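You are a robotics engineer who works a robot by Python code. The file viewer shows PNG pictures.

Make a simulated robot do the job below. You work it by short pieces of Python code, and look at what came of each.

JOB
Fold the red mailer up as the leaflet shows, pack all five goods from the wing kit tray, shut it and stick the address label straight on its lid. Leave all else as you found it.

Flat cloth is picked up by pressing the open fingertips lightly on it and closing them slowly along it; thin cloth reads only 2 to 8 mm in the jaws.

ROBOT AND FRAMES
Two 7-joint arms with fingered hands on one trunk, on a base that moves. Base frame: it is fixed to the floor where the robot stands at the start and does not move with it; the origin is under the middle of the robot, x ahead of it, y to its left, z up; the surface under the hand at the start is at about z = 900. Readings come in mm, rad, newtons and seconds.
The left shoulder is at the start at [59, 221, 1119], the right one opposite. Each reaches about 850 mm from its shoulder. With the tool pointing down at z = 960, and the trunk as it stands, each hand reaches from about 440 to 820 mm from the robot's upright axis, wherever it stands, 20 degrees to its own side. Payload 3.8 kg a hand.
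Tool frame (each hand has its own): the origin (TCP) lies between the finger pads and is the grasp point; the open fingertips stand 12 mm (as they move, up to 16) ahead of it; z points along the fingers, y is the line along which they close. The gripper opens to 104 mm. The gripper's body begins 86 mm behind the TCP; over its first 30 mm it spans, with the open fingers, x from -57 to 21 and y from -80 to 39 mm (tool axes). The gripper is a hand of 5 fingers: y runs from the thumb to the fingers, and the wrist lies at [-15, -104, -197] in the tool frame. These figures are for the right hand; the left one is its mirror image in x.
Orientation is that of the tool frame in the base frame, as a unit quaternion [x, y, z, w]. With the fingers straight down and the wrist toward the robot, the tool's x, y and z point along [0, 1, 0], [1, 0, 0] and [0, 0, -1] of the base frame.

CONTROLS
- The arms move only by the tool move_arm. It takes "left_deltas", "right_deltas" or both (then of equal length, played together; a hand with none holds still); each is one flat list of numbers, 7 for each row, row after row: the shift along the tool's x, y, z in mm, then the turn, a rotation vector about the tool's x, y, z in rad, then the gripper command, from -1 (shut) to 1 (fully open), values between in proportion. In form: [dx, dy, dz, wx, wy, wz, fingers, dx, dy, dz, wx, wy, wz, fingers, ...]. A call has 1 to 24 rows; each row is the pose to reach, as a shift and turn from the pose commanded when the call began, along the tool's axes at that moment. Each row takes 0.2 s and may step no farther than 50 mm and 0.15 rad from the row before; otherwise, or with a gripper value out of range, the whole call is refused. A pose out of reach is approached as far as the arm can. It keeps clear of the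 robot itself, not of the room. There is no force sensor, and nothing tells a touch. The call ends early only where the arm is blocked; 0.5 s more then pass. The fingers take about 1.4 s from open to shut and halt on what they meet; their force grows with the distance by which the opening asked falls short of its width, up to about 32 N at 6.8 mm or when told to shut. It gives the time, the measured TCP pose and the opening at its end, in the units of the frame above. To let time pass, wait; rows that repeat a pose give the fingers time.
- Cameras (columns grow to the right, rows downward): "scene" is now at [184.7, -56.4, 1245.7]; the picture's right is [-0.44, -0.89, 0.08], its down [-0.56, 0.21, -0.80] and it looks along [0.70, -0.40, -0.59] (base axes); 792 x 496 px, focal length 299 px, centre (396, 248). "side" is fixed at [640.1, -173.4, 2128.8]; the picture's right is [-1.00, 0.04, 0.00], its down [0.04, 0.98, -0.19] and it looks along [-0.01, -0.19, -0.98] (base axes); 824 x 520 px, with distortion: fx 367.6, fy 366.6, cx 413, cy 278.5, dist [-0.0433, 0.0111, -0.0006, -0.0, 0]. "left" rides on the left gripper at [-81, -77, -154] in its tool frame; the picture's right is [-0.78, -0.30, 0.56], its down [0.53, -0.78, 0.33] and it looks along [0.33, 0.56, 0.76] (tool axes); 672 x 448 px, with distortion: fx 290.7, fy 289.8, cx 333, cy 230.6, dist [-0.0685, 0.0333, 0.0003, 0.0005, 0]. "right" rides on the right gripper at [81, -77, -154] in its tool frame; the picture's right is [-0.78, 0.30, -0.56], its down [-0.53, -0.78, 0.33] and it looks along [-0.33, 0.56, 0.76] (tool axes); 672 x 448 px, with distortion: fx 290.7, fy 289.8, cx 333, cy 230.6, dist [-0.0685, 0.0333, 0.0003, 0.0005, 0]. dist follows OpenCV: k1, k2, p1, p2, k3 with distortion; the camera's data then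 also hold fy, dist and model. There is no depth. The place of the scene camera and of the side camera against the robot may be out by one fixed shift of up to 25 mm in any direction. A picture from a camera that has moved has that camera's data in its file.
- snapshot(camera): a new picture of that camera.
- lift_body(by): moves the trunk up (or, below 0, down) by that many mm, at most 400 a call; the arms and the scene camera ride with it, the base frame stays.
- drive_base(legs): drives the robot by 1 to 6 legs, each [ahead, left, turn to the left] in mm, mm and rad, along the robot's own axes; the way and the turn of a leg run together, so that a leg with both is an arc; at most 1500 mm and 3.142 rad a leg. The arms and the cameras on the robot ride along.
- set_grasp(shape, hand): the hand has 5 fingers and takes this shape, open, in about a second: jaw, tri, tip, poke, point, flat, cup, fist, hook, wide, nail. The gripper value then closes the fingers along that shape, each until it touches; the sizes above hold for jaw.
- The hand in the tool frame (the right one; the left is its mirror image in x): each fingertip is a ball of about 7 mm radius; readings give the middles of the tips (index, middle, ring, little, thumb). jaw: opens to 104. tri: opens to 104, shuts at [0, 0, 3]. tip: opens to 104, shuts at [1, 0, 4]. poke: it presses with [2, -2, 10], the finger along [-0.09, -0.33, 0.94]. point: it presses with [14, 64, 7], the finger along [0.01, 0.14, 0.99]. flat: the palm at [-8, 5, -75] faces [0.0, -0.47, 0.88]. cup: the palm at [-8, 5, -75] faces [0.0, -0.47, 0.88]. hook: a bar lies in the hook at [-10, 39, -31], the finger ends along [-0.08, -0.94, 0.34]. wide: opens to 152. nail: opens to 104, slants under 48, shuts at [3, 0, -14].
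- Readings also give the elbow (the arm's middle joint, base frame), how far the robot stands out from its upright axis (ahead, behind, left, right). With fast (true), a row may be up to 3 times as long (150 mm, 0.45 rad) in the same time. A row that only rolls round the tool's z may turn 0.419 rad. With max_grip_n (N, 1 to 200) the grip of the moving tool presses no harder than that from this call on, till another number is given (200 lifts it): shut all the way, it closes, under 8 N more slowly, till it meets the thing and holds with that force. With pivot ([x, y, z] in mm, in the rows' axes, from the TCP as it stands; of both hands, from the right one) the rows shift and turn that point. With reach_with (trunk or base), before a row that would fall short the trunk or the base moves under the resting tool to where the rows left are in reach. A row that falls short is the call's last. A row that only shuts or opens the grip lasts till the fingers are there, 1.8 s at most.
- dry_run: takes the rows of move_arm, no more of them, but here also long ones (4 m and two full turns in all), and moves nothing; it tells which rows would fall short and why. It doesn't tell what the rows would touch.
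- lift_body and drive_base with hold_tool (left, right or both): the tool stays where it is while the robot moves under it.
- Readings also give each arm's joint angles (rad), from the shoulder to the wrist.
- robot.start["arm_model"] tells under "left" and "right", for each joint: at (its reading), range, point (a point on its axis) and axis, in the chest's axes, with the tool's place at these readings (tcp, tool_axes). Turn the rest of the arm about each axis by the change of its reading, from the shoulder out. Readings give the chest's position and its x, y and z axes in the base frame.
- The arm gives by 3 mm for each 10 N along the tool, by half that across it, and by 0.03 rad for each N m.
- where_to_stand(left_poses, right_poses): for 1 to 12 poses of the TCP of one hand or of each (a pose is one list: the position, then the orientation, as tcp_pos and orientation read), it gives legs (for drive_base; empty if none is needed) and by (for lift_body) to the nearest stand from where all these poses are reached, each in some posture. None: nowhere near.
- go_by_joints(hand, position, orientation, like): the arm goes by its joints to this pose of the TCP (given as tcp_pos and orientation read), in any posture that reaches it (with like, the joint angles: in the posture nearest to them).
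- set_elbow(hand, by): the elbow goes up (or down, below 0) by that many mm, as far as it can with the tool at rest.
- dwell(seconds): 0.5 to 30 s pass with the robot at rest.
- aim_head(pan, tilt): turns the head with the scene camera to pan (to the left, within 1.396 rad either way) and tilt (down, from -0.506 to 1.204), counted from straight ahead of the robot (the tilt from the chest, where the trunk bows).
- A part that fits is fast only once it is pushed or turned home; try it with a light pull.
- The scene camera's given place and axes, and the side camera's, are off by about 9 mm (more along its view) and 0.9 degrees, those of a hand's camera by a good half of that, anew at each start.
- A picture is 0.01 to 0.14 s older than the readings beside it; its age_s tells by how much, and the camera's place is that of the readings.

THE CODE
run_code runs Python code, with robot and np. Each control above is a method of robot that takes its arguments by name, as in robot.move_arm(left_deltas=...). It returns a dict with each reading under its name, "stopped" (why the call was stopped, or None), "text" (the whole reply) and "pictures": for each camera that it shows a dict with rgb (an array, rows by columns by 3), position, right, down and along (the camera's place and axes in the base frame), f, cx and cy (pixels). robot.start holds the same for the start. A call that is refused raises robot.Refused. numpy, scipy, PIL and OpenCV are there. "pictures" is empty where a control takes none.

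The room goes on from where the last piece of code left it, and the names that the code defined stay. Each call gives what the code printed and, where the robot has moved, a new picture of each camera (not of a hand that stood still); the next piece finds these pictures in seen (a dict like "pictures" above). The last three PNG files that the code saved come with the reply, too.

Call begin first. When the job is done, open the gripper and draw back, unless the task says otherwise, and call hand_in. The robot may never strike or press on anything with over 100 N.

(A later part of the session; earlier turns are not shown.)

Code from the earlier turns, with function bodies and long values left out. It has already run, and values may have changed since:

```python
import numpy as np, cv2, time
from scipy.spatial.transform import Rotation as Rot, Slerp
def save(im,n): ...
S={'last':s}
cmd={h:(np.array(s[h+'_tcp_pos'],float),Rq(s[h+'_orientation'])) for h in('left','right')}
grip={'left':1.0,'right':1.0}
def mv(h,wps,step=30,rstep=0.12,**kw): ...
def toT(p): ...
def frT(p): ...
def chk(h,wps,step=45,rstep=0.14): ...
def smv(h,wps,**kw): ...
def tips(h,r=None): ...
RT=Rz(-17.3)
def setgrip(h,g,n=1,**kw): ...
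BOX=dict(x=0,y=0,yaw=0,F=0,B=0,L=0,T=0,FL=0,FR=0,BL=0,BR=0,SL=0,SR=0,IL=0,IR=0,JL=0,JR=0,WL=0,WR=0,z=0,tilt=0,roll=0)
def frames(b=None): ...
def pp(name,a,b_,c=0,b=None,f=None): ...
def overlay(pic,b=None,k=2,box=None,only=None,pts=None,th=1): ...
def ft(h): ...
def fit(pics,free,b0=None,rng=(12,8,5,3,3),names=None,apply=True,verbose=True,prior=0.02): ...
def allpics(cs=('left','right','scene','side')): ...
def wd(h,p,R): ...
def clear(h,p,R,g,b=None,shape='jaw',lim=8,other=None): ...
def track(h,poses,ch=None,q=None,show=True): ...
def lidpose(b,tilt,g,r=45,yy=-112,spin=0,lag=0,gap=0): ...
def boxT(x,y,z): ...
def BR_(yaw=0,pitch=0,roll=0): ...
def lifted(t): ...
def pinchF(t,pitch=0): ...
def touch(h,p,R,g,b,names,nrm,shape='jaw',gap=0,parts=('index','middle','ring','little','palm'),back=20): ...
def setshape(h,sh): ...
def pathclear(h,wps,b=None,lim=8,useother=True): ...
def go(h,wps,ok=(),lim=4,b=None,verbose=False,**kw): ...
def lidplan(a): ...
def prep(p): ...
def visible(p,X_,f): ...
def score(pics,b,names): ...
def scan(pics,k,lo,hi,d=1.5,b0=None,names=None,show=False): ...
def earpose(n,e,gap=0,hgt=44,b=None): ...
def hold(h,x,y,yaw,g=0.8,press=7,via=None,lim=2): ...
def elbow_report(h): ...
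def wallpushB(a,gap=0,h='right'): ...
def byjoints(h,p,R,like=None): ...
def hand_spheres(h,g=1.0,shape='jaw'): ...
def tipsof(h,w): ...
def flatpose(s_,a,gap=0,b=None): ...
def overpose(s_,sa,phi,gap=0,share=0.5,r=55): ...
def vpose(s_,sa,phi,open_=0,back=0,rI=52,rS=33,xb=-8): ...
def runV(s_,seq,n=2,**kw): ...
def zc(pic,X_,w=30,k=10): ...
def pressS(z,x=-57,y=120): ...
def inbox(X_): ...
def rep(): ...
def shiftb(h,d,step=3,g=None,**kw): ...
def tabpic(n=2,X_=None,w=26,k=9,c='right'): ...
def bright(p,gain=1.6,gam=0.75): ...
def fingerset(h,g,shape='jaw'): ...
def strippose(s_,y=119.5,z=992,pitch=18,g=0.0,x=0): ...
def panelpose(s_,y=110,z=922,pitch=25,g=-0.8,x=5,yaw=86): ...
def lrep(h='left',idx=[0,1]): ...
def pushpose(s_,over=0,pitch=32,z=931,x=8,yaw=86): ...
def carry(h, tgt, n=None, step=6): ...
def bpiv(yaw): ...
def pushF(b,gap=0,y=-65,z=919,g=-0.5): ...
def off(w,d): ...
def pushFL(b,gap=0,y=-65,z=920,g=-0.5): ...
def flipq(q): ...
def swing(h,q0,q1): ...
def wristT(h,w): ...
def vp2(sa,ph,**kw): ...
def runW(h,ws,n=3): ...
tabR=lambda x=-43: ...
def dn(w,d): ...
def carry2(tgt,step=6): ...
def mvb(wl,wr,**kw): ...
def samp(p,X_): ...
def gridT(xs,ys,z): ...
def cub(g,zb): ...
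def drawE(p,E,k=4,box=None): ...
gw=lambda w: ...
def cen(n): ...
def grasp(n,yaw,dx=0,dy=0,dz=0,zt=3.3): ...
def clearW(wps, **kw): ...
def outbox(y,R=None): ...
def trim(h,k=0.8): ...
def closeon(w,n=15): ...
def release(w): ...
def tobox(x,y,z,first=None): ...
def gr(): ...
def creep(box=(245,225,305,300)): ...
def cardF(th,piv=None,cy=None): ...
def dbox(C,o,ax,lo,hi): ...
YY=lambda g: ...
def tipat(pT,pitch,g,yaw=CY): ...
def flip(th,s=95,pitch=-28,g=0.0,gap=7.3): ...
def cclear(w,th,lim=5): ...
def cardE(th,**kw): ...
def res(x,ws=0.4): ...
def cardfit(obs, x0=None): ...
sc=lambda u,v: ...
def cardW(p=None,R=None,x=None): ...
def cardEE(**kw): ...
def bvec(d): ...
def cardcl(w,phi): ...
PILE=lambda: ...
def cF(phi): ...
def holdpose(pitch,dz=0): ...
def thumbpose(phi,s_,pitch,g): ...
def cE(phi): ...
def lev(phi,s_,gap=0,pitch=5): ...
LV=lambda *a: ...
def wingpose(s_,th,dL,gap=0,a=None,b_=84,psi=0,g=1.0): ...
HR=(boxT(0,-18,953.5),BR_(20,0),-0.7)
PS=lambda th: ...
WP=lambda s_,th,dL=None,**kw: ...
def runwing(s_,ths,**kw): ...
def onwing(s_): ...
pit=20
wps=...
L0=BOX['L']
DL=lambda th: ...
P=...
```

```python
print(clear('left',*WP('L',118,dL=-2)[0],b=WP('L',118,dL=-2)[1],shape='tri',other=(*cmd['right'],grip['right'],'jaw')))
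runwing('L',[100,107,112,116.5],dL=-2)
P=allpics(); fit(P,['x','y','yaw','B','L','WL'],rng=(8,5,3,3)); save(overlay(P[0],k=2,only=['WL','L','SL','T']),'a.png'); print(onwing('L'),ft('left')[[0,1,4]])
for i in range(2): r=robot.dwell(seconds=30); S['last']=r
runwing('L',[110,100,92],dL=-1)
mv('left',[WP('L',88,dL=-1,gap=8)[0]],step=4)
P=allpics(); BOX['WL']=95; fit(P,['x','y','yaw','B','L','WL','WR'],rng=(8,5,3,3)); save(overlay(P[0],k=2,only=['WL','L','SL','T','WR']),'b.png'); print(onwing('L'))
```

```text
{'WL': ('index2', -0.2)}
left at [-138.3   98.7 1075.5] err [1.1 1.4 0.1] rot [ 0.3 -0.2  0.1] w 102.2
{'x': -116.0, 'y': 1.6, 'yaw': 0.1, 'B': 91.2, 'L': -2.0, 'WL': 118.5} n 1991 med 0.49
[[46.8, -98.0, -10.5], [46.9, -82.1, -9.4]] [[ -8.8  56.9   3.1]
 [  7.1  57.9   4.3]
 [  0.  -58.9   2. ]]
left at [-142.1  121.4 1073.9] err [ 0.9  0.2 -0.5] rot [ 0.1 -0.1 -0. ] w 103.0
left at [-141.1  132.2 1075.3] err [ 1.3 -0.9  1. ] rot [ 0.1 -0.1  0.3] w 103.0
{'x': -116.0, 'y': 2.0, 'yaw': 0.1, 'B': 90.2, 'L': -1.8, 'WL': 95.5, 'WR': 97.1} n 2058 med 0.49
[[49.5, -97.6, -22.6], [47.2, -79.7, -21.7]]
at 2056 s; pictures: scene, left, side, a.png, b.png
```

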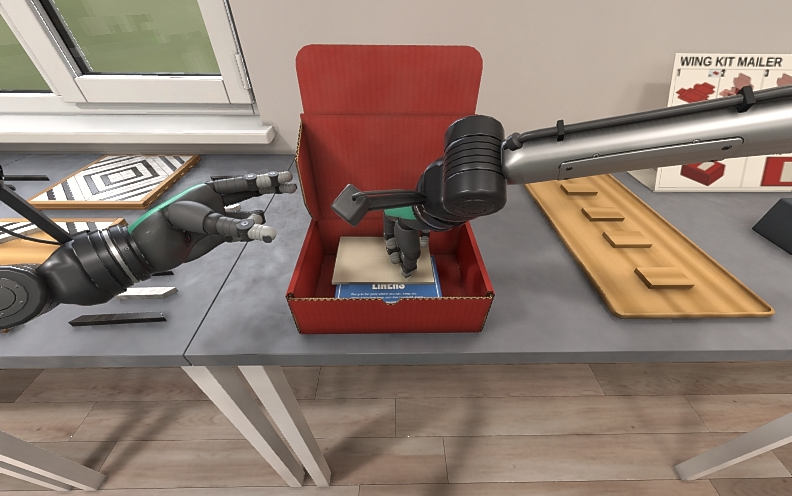

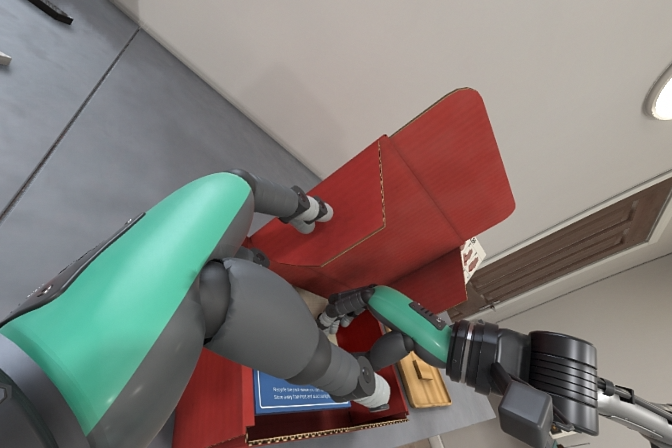

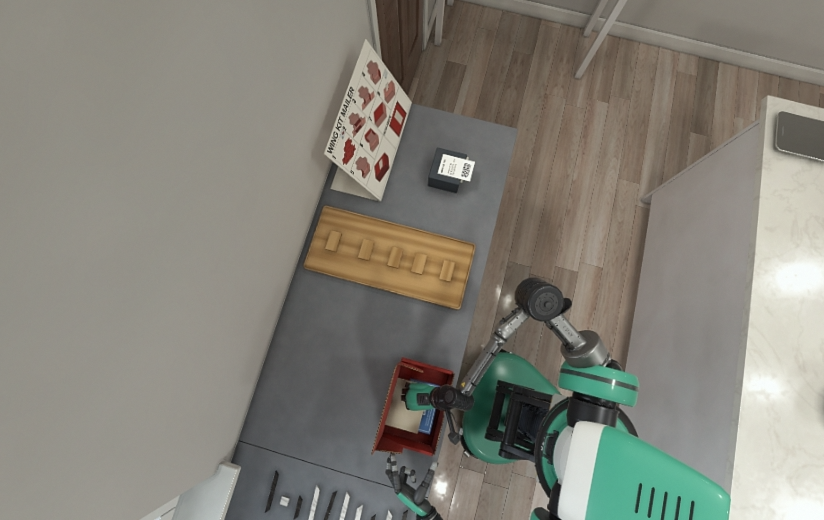

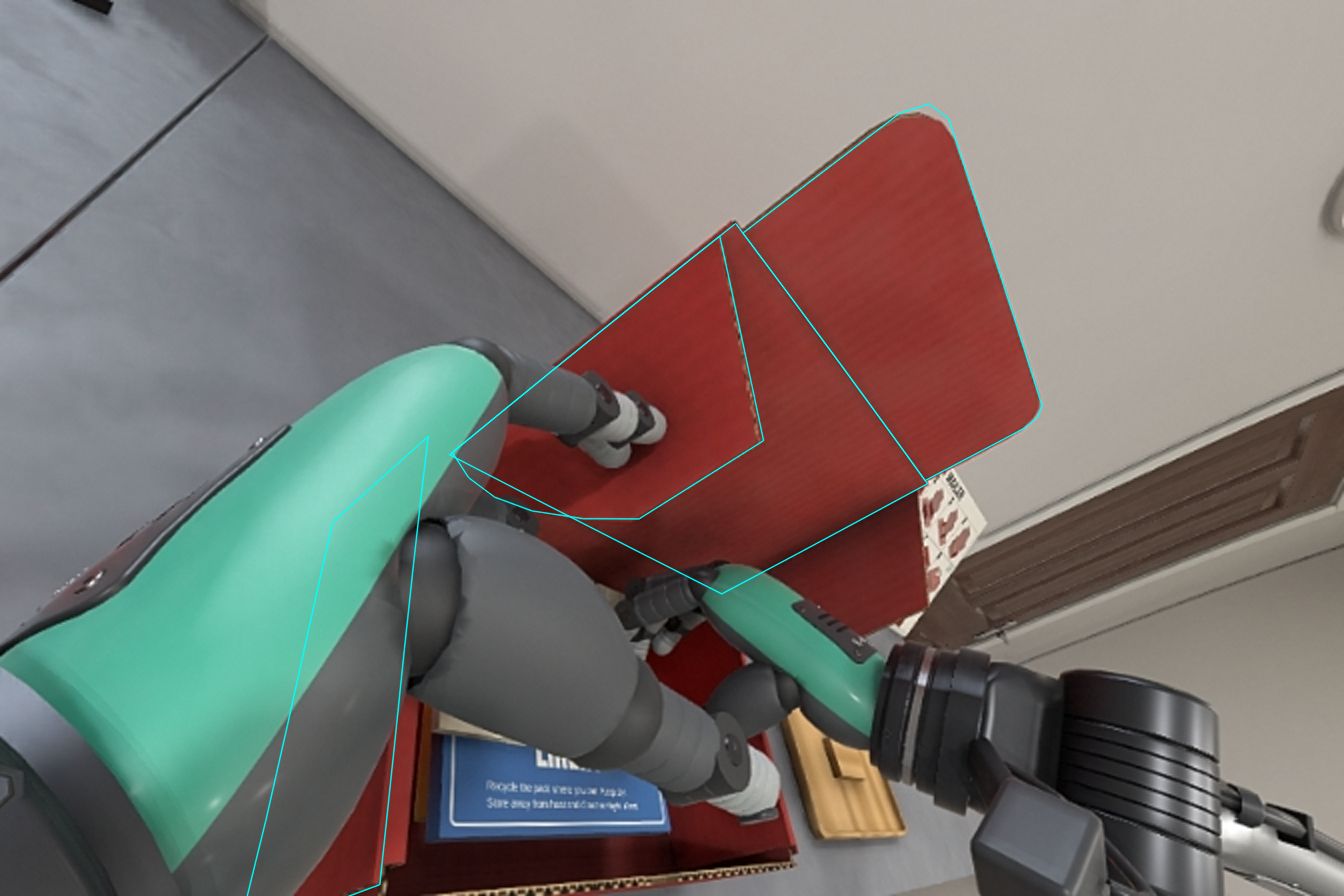

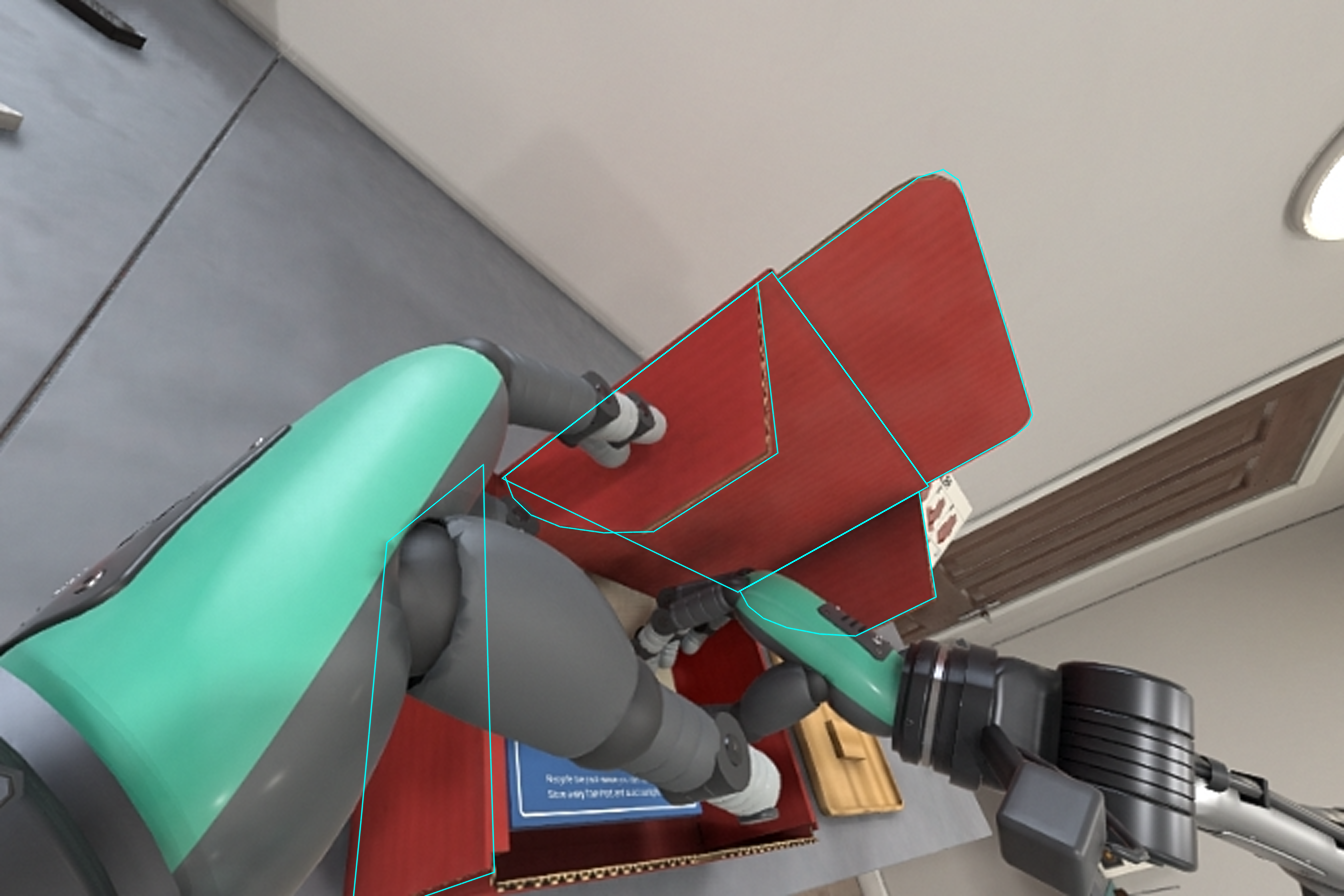

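```python
L0=BOX['L']; BOX['WL']=94.5
def tuckpose(T_,dL=0,g=-1,a=52,y=97,lead=0,psi=0):
    b={'T':T_,'L':L0+dL}; f=frames(b); M=f['T'][:3,:3]
    up=M[:,0]; back=-M[:,2]; inw=-M[:,1]
    R=np.c_[-up,back,inw]; R=Rot.from_rotvec(-M[:,1]*np.radians(lead)).as_matrix()@R
    return (pp('T',a,y,0,f=f),R,g),b
for T_,dL in ((1,0),(20,2),(40,4),(60,5),(70,5),(76,5),(82,5)):
    w,b=tuckpose(T_,dL); print(T_,toT(w[0]).round(0),round(np.linalg.det(w[1])),round(wd('left',*w[:2])),clear('left',*w,b=b,shape='tri',lim=12,other=(*cmd['right'],grip['right'],'jaw')),clear('right',*cmd['right'],grip['right'],b=b,lim=30))
w1=tuckpose(BOX['T'],g=0,y=150)[0]; w2=tuckpose(BOX['T'],g=0)[0]
wps=[(cmd['left'][0]+RT@np.array([10,50,20]),cmd['left'][1],0.3),w1,w2]
print(pathclear('left',wps,lim=12),chk('left',wps+[tuckpose(t,d)[0] for t,d in ((20,2),(40,4),(60,5),(78,5))])[1][:200])
print(np.round(S['last']['left_joint angles'],2))
```

```text
1 [ -30.   99. 1193.] 1 437 {'T': ('middle2', 1.0)} {'B': ('ring0', 26.1), 'L': ('ring0', 26.0)}
20 [ -54.   99. 1190.] 1 422 {'T': ('thumb3', 1.0)} {'B': ('ring0', 26.1), 'L': ('ring0', 26.0)}
40 [ -77.   99. 1180.] 1 426 {'T': ('thumb3', 1.0)} {'B': ('ring0', 26.1), 'L': ('ring0', 25.9)}
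60 [ -91.   99. 1164.] 1 449 {'T': ('thumb3', 1.0)} {'B': ('ring0', 26.1), 'L': ('ring0', 25.8)}
70 [ -94.   99. 1156.] 1 465 {'T': ('thumb3', 1.0), 'WL': ('thumb2', 10.2)} {'B': ('ring0', 26.1), 'L': ('ring0', 25.8)}
76 [ -96.   99. 1151.] 1 476 {'T': ('index2', 1.0), 'WL': ('thumb2', 4.6)} {'B': ('ring0', 26.1), 'L': ('ring0', 25.8)}
82 [ -96.   99. 1145.] 1 487 {'T': ('middle2', 1.0), 'WL': ('thumb2', -0.8)} {'B': ('ring0', 26.1), 'L': ('ring0', 25.8)}
{} every row is in reach
left fingertips at the last pose, as now bent (base frame): [[685.0, 75.0, 1206.0], [702.0, 69.0, 1206.0], [725.0, 124.0, 1137.0], [737.0, 126.0, 1134.0], [677.0, 79.0, 1090.0]]
[ 0.1   0.91  0.07  2.26  1.65 -0.52  1.05]
at 2056 s; pictures: scene, side
```

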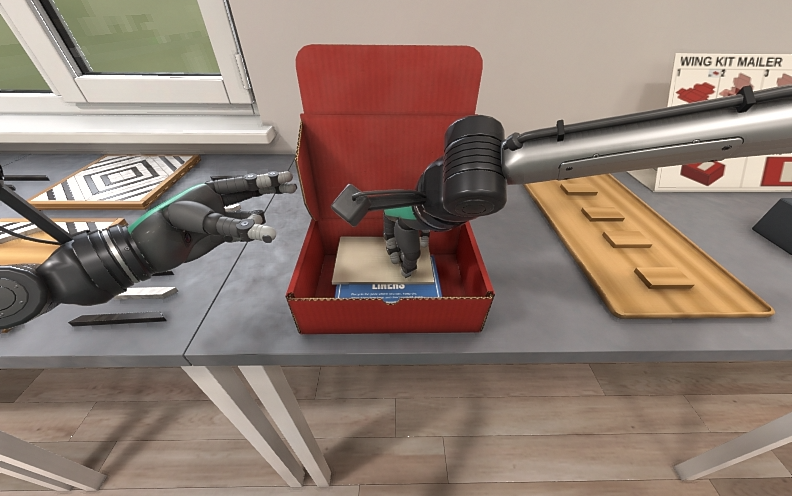

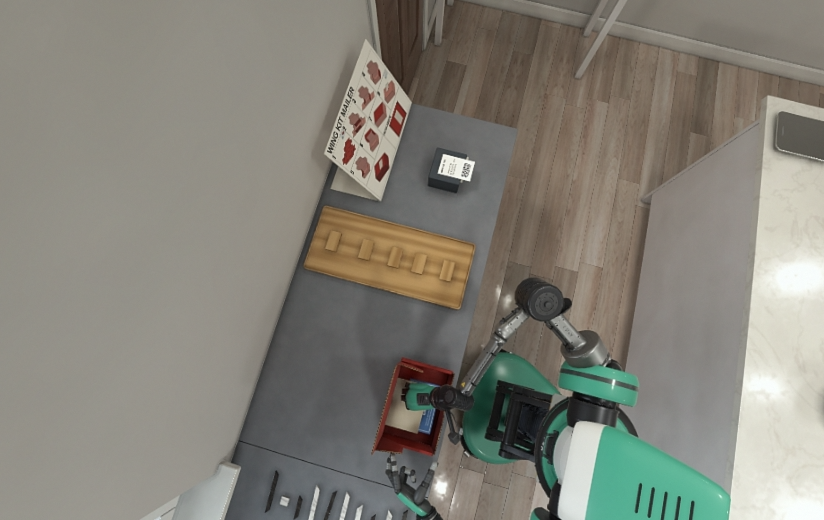

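```python
elbow_report('left')
go('left',wps,step=20,rstep=0.1,verbose=True); print(trim('left')); elbow_report('left')
P=allpics(); fit(P,['B','L','T'],rng=(8,5,3,3)); save(overlay(P[0],k=2,only=['WL','L','T','WR']),'a.png')
def ontuck(h,n='T'):
    M=frames()[n]; return ((tips(h)-M[:3,3])@M[:3,:3]).round(1)[[0,1,4]].tolist()
print(ontuck('left'))
```

```text
left elbow [-542.  454.  952.] wrist [-265.  318. 1067.] [0.103, 0.911, 0.072, 2.26, 1.648, -0.518, 1.047]
left at [ -28.7   96.3 1192.3] err [ 1.4 -2.9 -0.9] rot [ 0.2 -0.2  0.1] w 52.6
[ 1.4 -2.9 -0.9]
left elbow [-384.  414.  998.] wrist [-135.  298. 1180.] [0.963, 0.754, -0.377, 1.782, 1.672, -0.735, 1.096]
{'B': 92.0, 'L': -3.9, 'T': 2.3} n 1786 med 0.5
[[60.2, 94.0, -35.7], [42.7, 94.1, -35.4], [52.6, 94.7, 31.5]]
at 2060 s; pictures: scene, left, side, a.png
```

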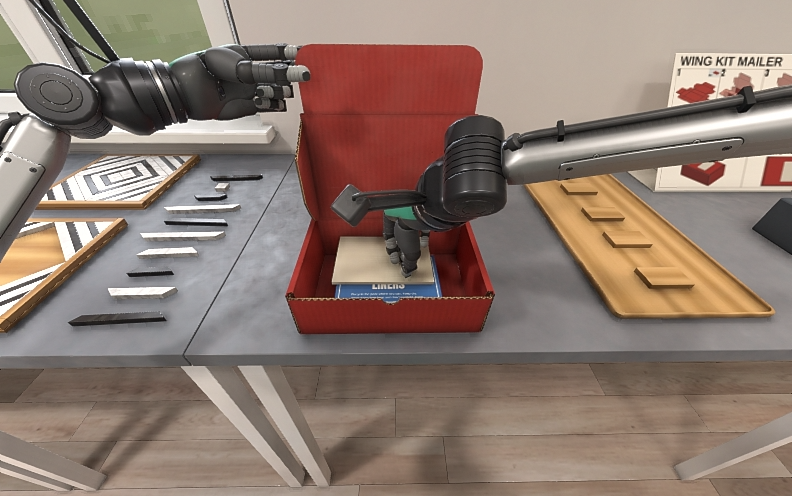

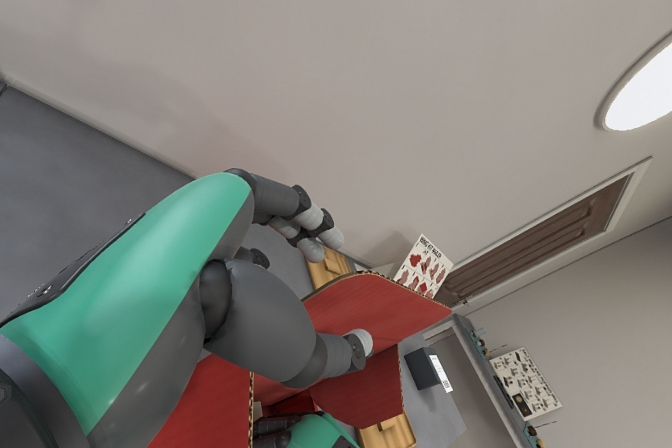

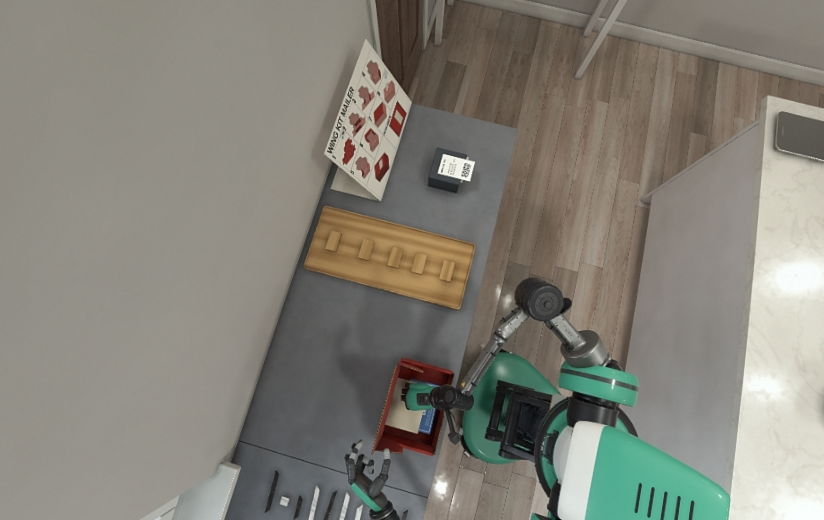

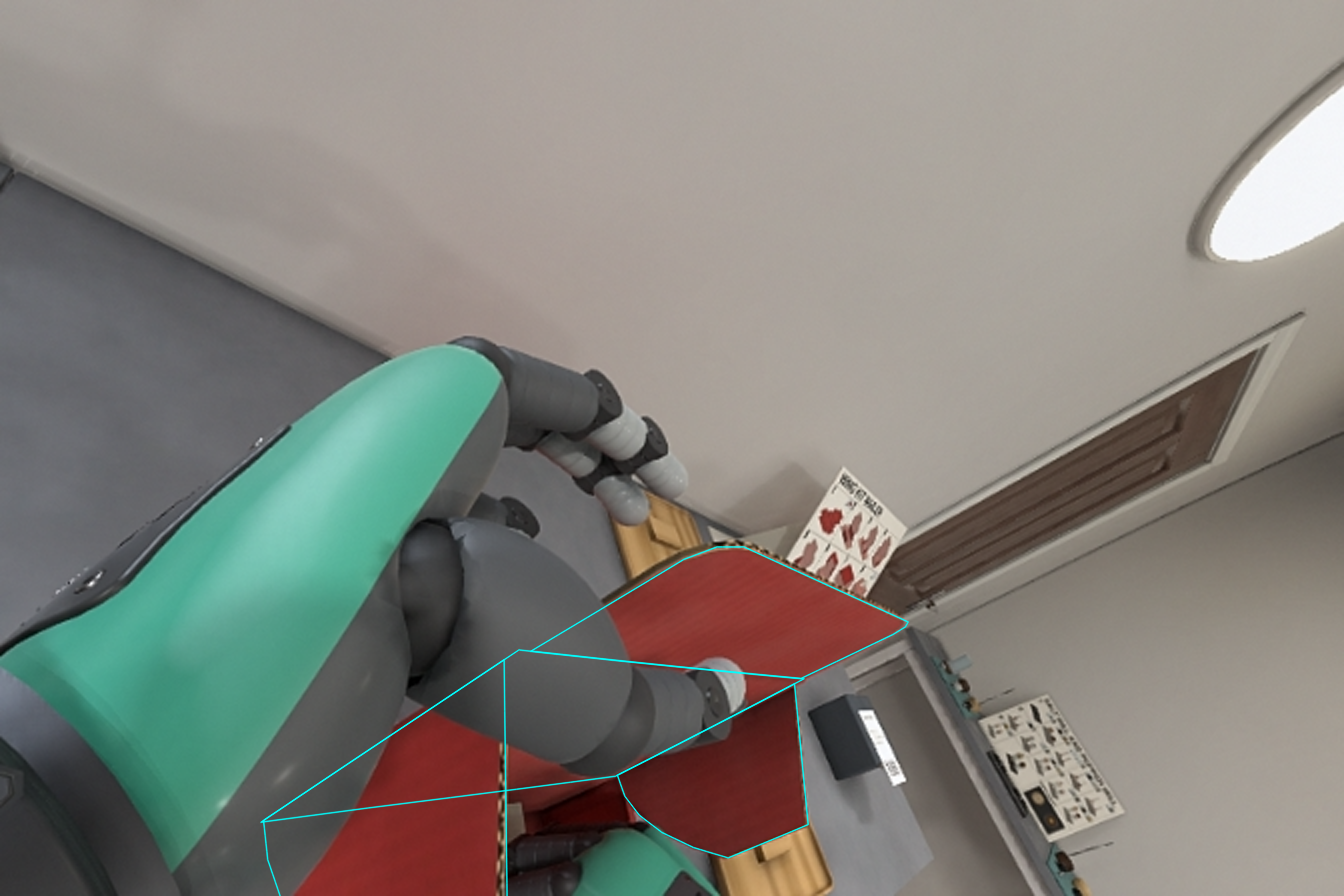

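```python
L0=BOX['L']
mv('left',[tuckpose(BOX['T'],g=0,y=95)[0]],step=3,verbose=False)
setgrip('left',-1,1,max_grip_n=200,verbose=False); setgrip('left',-1,4); print(ontuck('left'))
ws=[tuckpose(t,d,y=95,lead=ld)[0] for t,d,ld in ((6,0,3),(12,0,5),(20,1,5),(30,2,4),(38,3,3),(45,3,2))]
smv('left',ws,step=2.5,rstep=0.04,verbose=True); BOX.update(tuckpose(45,3)[1])
P=allpics(); fit(P,['x','y','yaw','B','L','T'],rng=(14,8,5,3,3)); save(overlay(P[0],k=2,only=['WL','L','T','WR']),'a.png'); print(ontuck('left'))
```

```text
left at [ -33.4   97.7 1194. ] err [-0.7  0.5  0.8] rot [ 0.2 -0.1  0.1] w 0.2
[[61.9, 91.8, -3.5], [44.3, 92.9, -3.0], [53.8, 93.4, 7.4]]
left at [ -81.3   97.8 1182.4] err [-3.2  0.8  5.1] rot [-0.2 -0.1  0.1] w 0.2
{'x': -116.2, 'y': 1.0, 'yaw': -0.3, 'B': 89.9, 'L': 6.5, 'T': 29.2} n 1771 med 0.49
[[62.1, 92.4, -4.8], [44.7, 93.2, -5.5], [52.8, 94.7, 6.5]]
at 2070 s; pictures: scene, left, side, a.png
```

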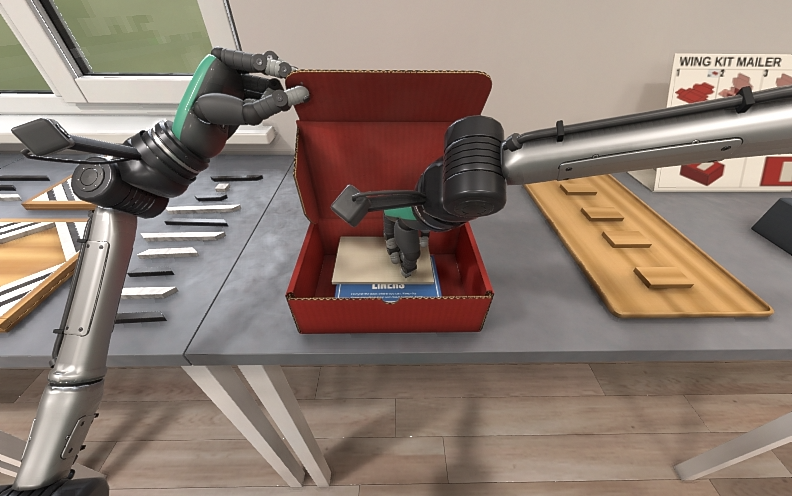

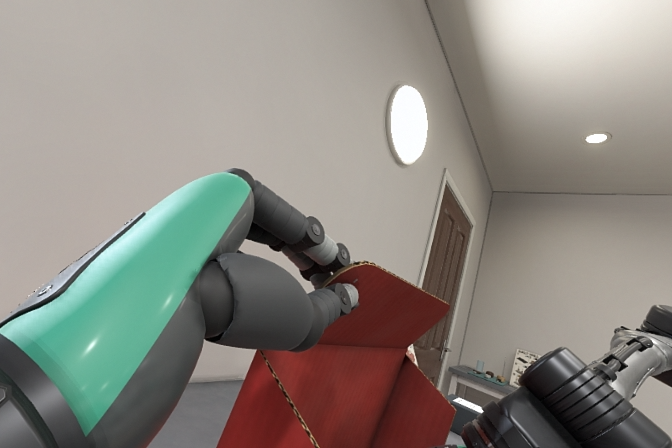

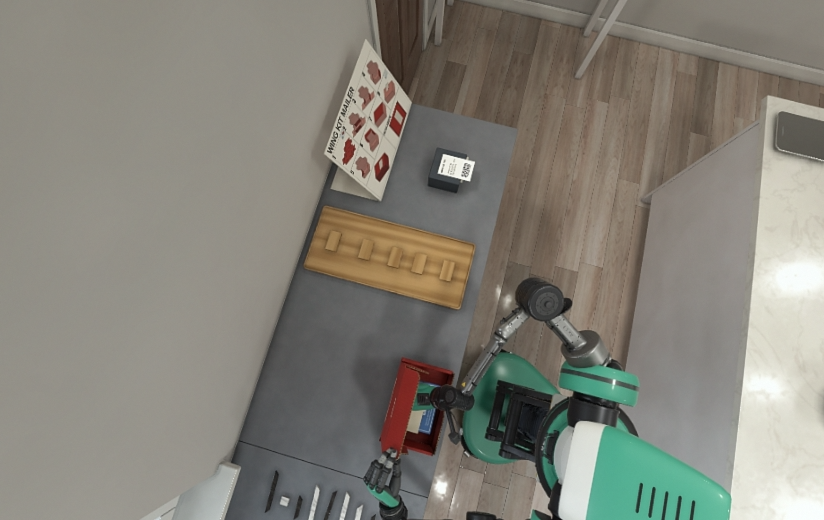

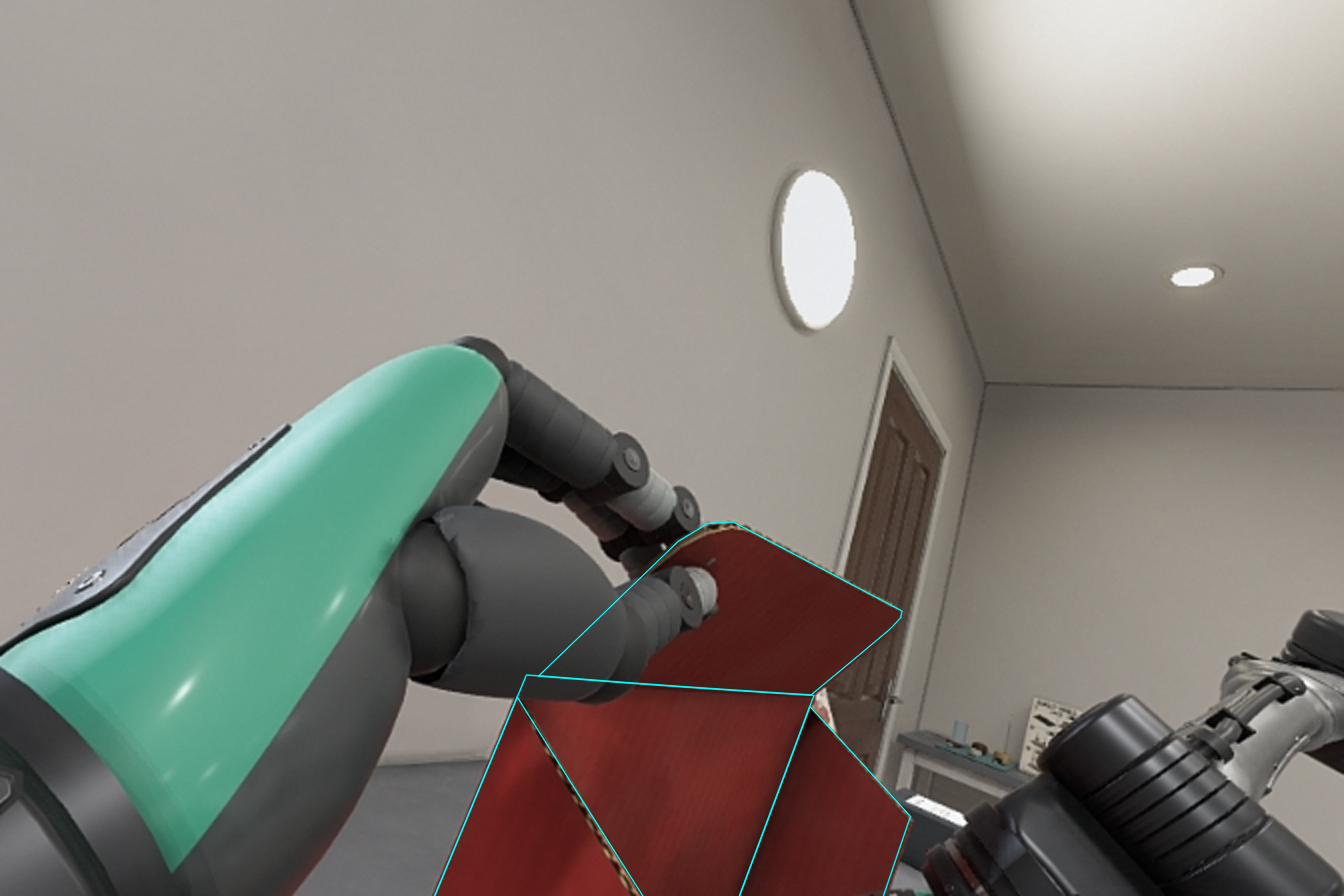

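```python
elbow_report('left')
ws=[tuckpose(t,d,y=95,lead=ld,a=53)[0] for t,d,ld in ((52,3,0),(60,3,-2),(68,3,-4))]
smv('left',ws,step=2.5,rstep=0.04,verbose=True); BOX.update(tuckpose(58,6)[1])
P=allpics(); fit(P,['x','y','yaw','B','L','T'],rng=(14,8,5,3,3)); print(ontuck('left')); elbow_report('left')
save(overlay(P[0],k=2,only=['WL','L','T','WR']),'a.png')
```

```text
left elbow [-408.  319.  901.] wrist [-141.  295. 1092.] [0.651, 0.346, -0.023, 1.803, 2.012, -0.826, -0.185]
left at [ -80.7   97.7 1165.1] err [-0.4  1.8  3.1] rot [-0.4  0.3  0.2] w 0.2
{'x': -116.1, 'y': 1.4, 'yaw': -0.1, 'B': 89.6, 'L': 0.4, 'T': 65.6} n 1613 med 0.44
[[60.8, 92.9, -6.4], [42.6, 92.7, -7.3], [52.5, 94.8, 4.5]]
left elbow [-399.  284.  897.] wrist [-116.  295. 1065.] [0.667, 0.209, 0.042, 1.681, 2.114, -1.018, -0.562]
at 2072 s; pictures: scene, left, side, a.png
```

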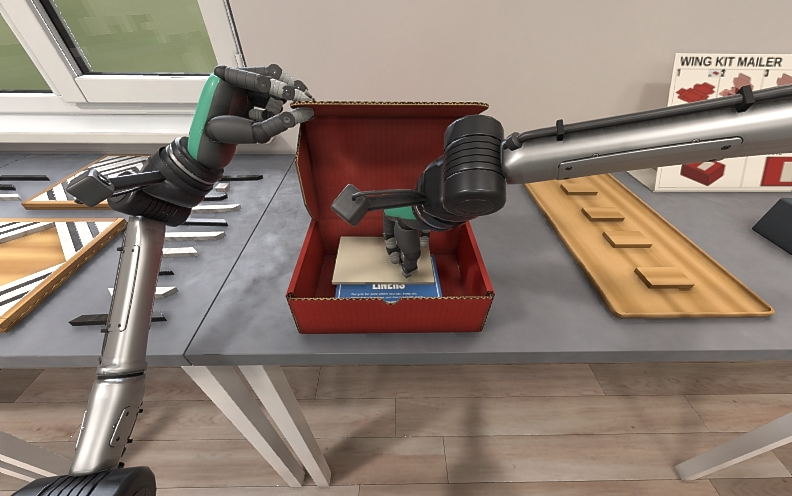

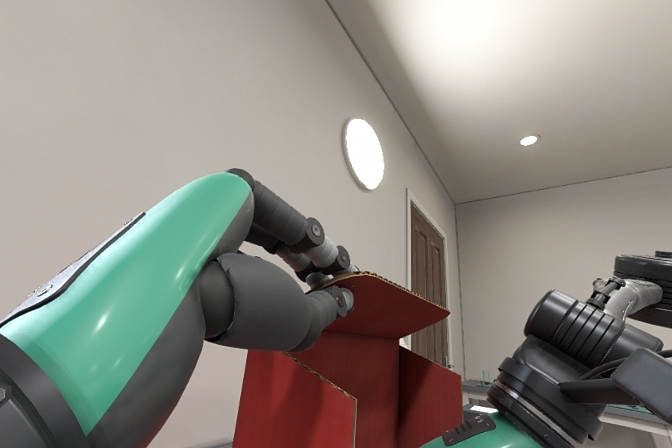

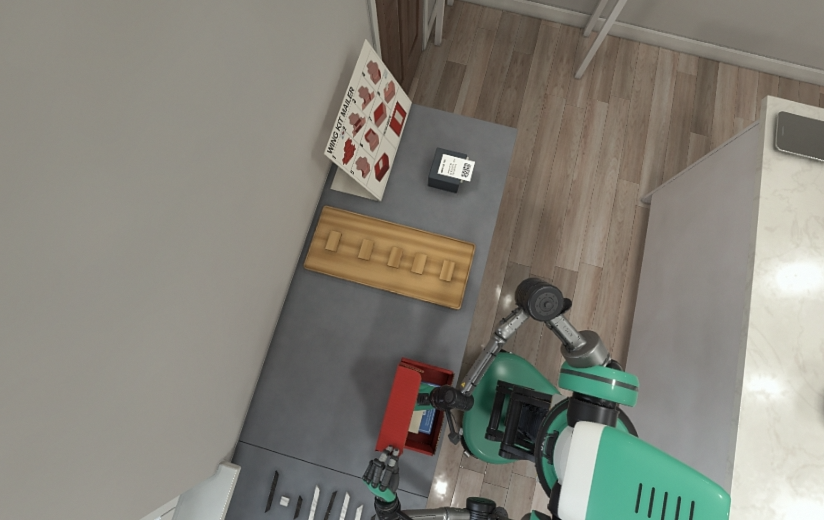

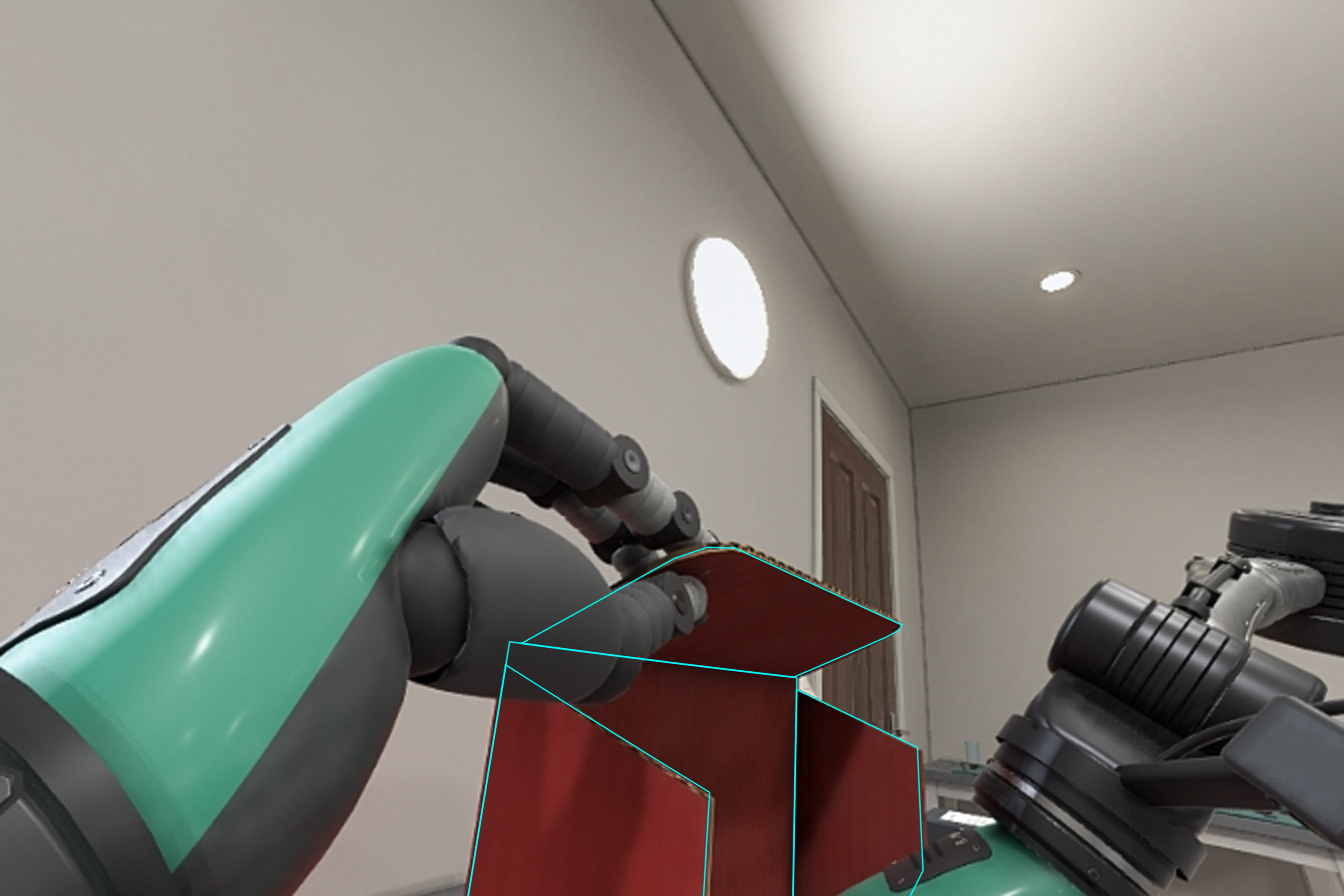

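```python
w,b=tuckpose(80,3,y=95,lead=-8,a=53); print(clear('left',*w,b={'T':78,'L':BOX['L']},shape='tri',lim=12))
smv('left',[tuckpose(74,3,y=95,lead=-6,a=53)[0],w],step=2.5,rstep=0.04,verbose=True); BOX['T']=78
P=allpics(); fit(P,['B','L','T'],rng=(8,5,3,3)); save(overlay(P[0],k=2,only=['WL','L','T','WR']),'a.png')
for i in range(3): r=robot.dwell(seconds=30); S['last']=r
smv('left',[tuckpose(70,2,y=95,lead=-4,a=53)[0],tuckpose(58,1,y=95,lead=0,a=53)[0]],step=2.5,rstep=0.04,verbose=True)
setgrip('left',-0.55,4)
BOX['T']=58
P=allpics(); fit(P,['x','y','yaw','B','L','T'],rng=(14,8,5,3,3)); print(ontuck('left')); save(overlay(P[0],k=2,only=['WL','L','T','WR']),'b.png')
```

```text
{'T': ('middle2', -0.4), 'WL': ('thumb2', 2.6)}
left at [ -83.1   97.6 1154.1] err [-1.   1.2  2.4] rot [-0.  -0.   0.3] w 0.2
{'B': 89.9, 'L': -1.0, 'T': 80.6} n 1589 med 0.49
left at [ -68.6   96.6 1172.1] err [0.8 0.2 0.6] rot [-0.1  0.1  0.2] w 0.2
left at [ -68.6   96.6 1172.3] err [0.8 0.2 0.8] rot [-0.   0.1  0.3] w 22.3
{'x': -116.1, 'y': 1.6, 'yaw': -0.1, 'B': 88.6, 'L': 0.5, 'T': 59.0} n 1621 med 0.44
[[57.7, 91.4, -25.7], [38.4, 91.5, -24.5], [50.6, 91.1, 14.9]]
at 2168 s; pictures: scene, left, side, a.png, b.png
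```

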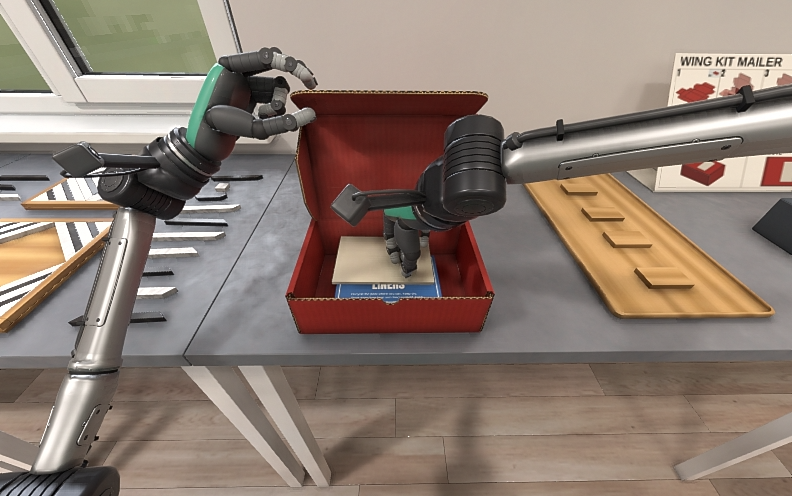

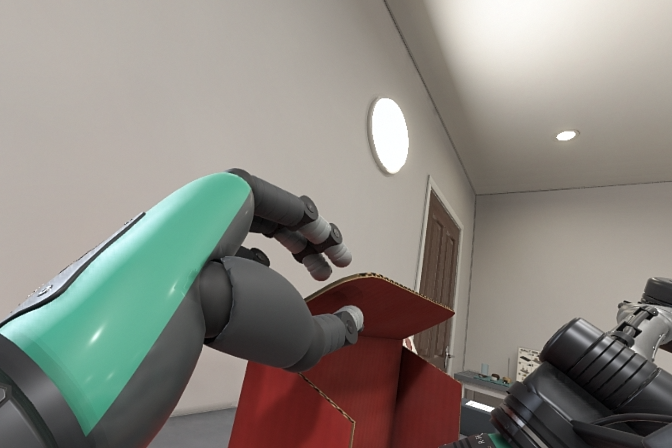

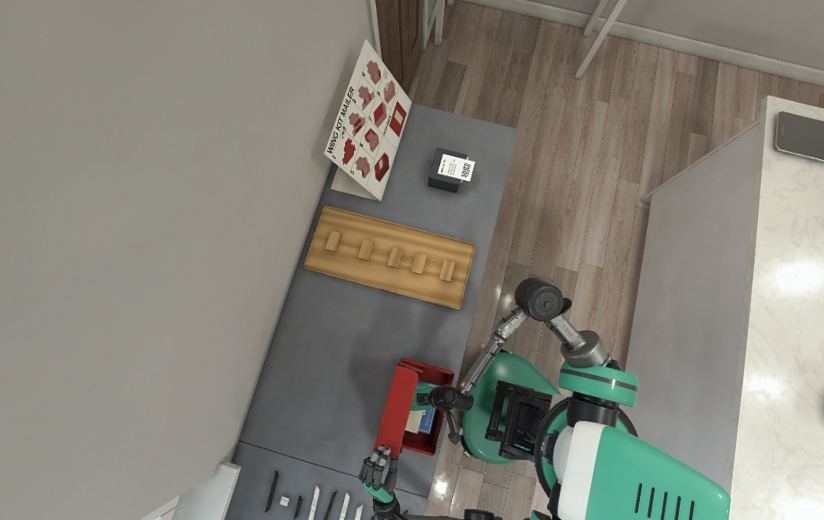

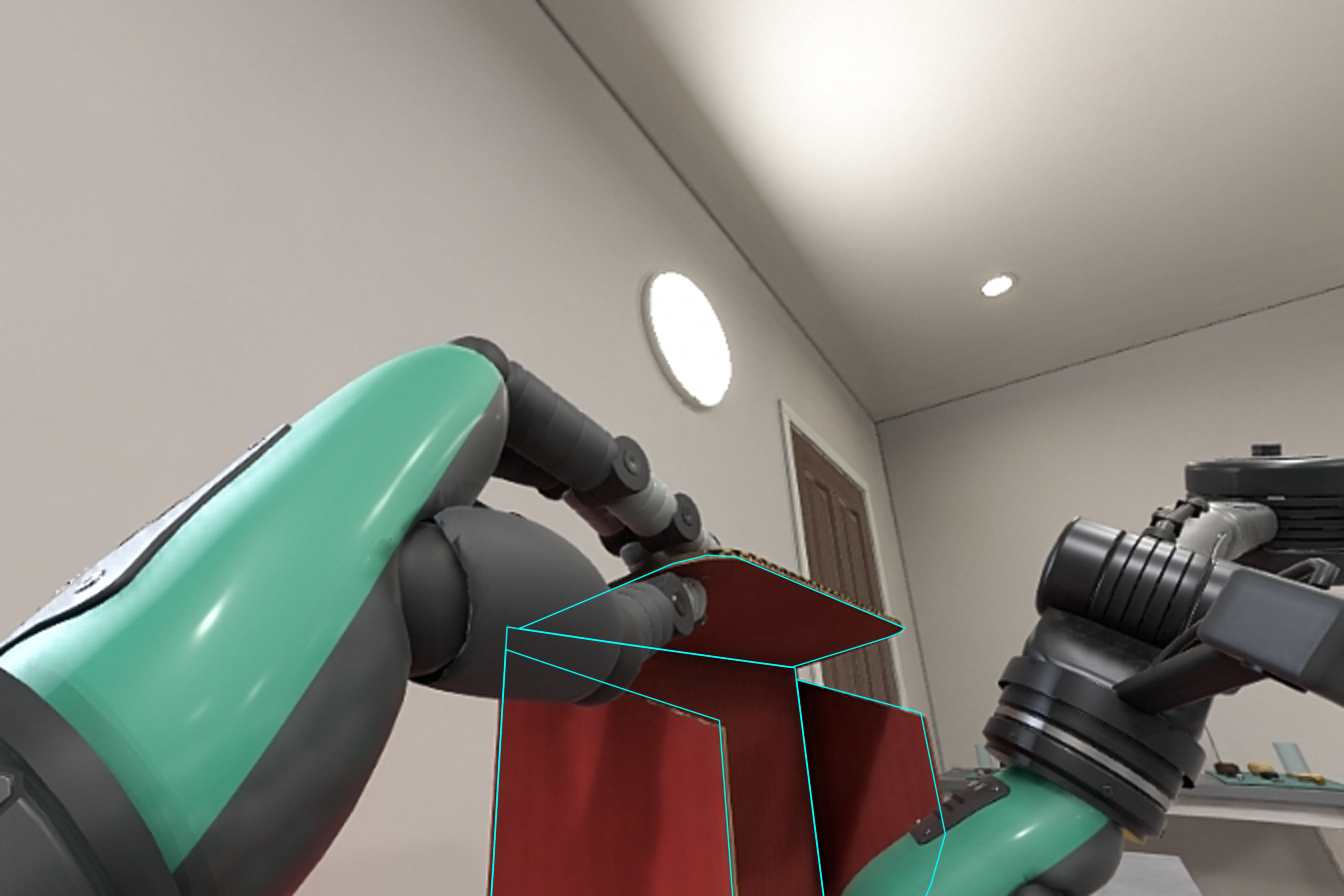

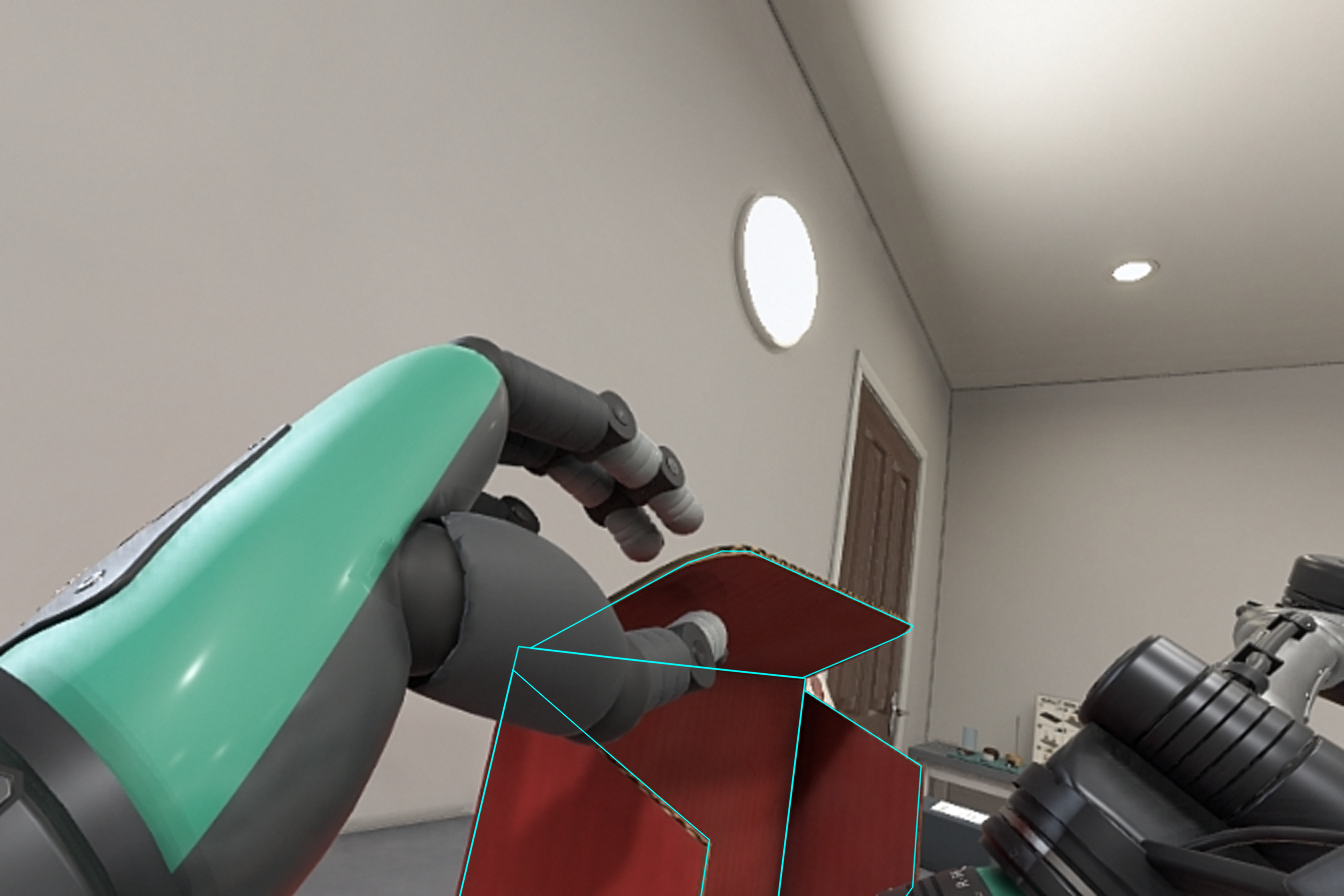

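```python
go('left',[(cmd['left'][0]+RT@np.array([0,70,0]),cmd['left'][1],-0.55)],step=12,ok=('T','WL'))
go('left',[(frT((-80,230,1150)),BR_(0,0,-85),0),(frT((-90,330,1110)),BR_(-10,0,-35),0)],step=25,rstep=0.11); elbow_report('left')
mv('right',[(HR[0]+[0,0,15],HR[1])],step=5,verbose=False)
wps=[(boxT(-12,-12,985),BR_(20,4,0),-0.7),(boxT(-42,-20,1020),BR_(20,12,8),-0.7),(frT((-178,-110,1042)),BR_(20,15,15),-0.7),(frT((-165,-250,1060)),BR_(15,5,15),-0.7),(frT((-110,-330,1100)),BR_(10,0,10),0)]
print([round(wd('right',*w[:2])) for w in wps],pathclear('right',wps,lim=15))
go('right',wps,step=22,rstep=0.1); elbow_report('right')
P=allpics(); fit(P,['x','y','yaw','F','B','L','T','WL','WR'],rng=(8,5,3,3)); save(overlay(P[2],k=4,box=(260,40,520,350)),'a.png')
```

```text
left elbow [-445.  486. 1082.] wrist [-173.  474. 1266.] [1.105, 1.164, -0.339, 1.557, 1.763, -1.473, 0.326]
[368, 313, 270, 339, 431] {}
right elbow [-496. -501. 1182.] wrist [-204. -395. 1292.] [-0.618, 1.773, 1.159, 1.805, 1.782, -1.225, 0.325]
{'x': -116.0, 'y': 2.2, 'yaw': -0.2, 'F': 86.0, 'B': 89.4, 'L': -0.6, 'T': 58.7, 'WL': 95.5, 'WR': 95.6} n 2055 med 0.49
at 2180 s; pictures: scene, right, left, side, a.png
```

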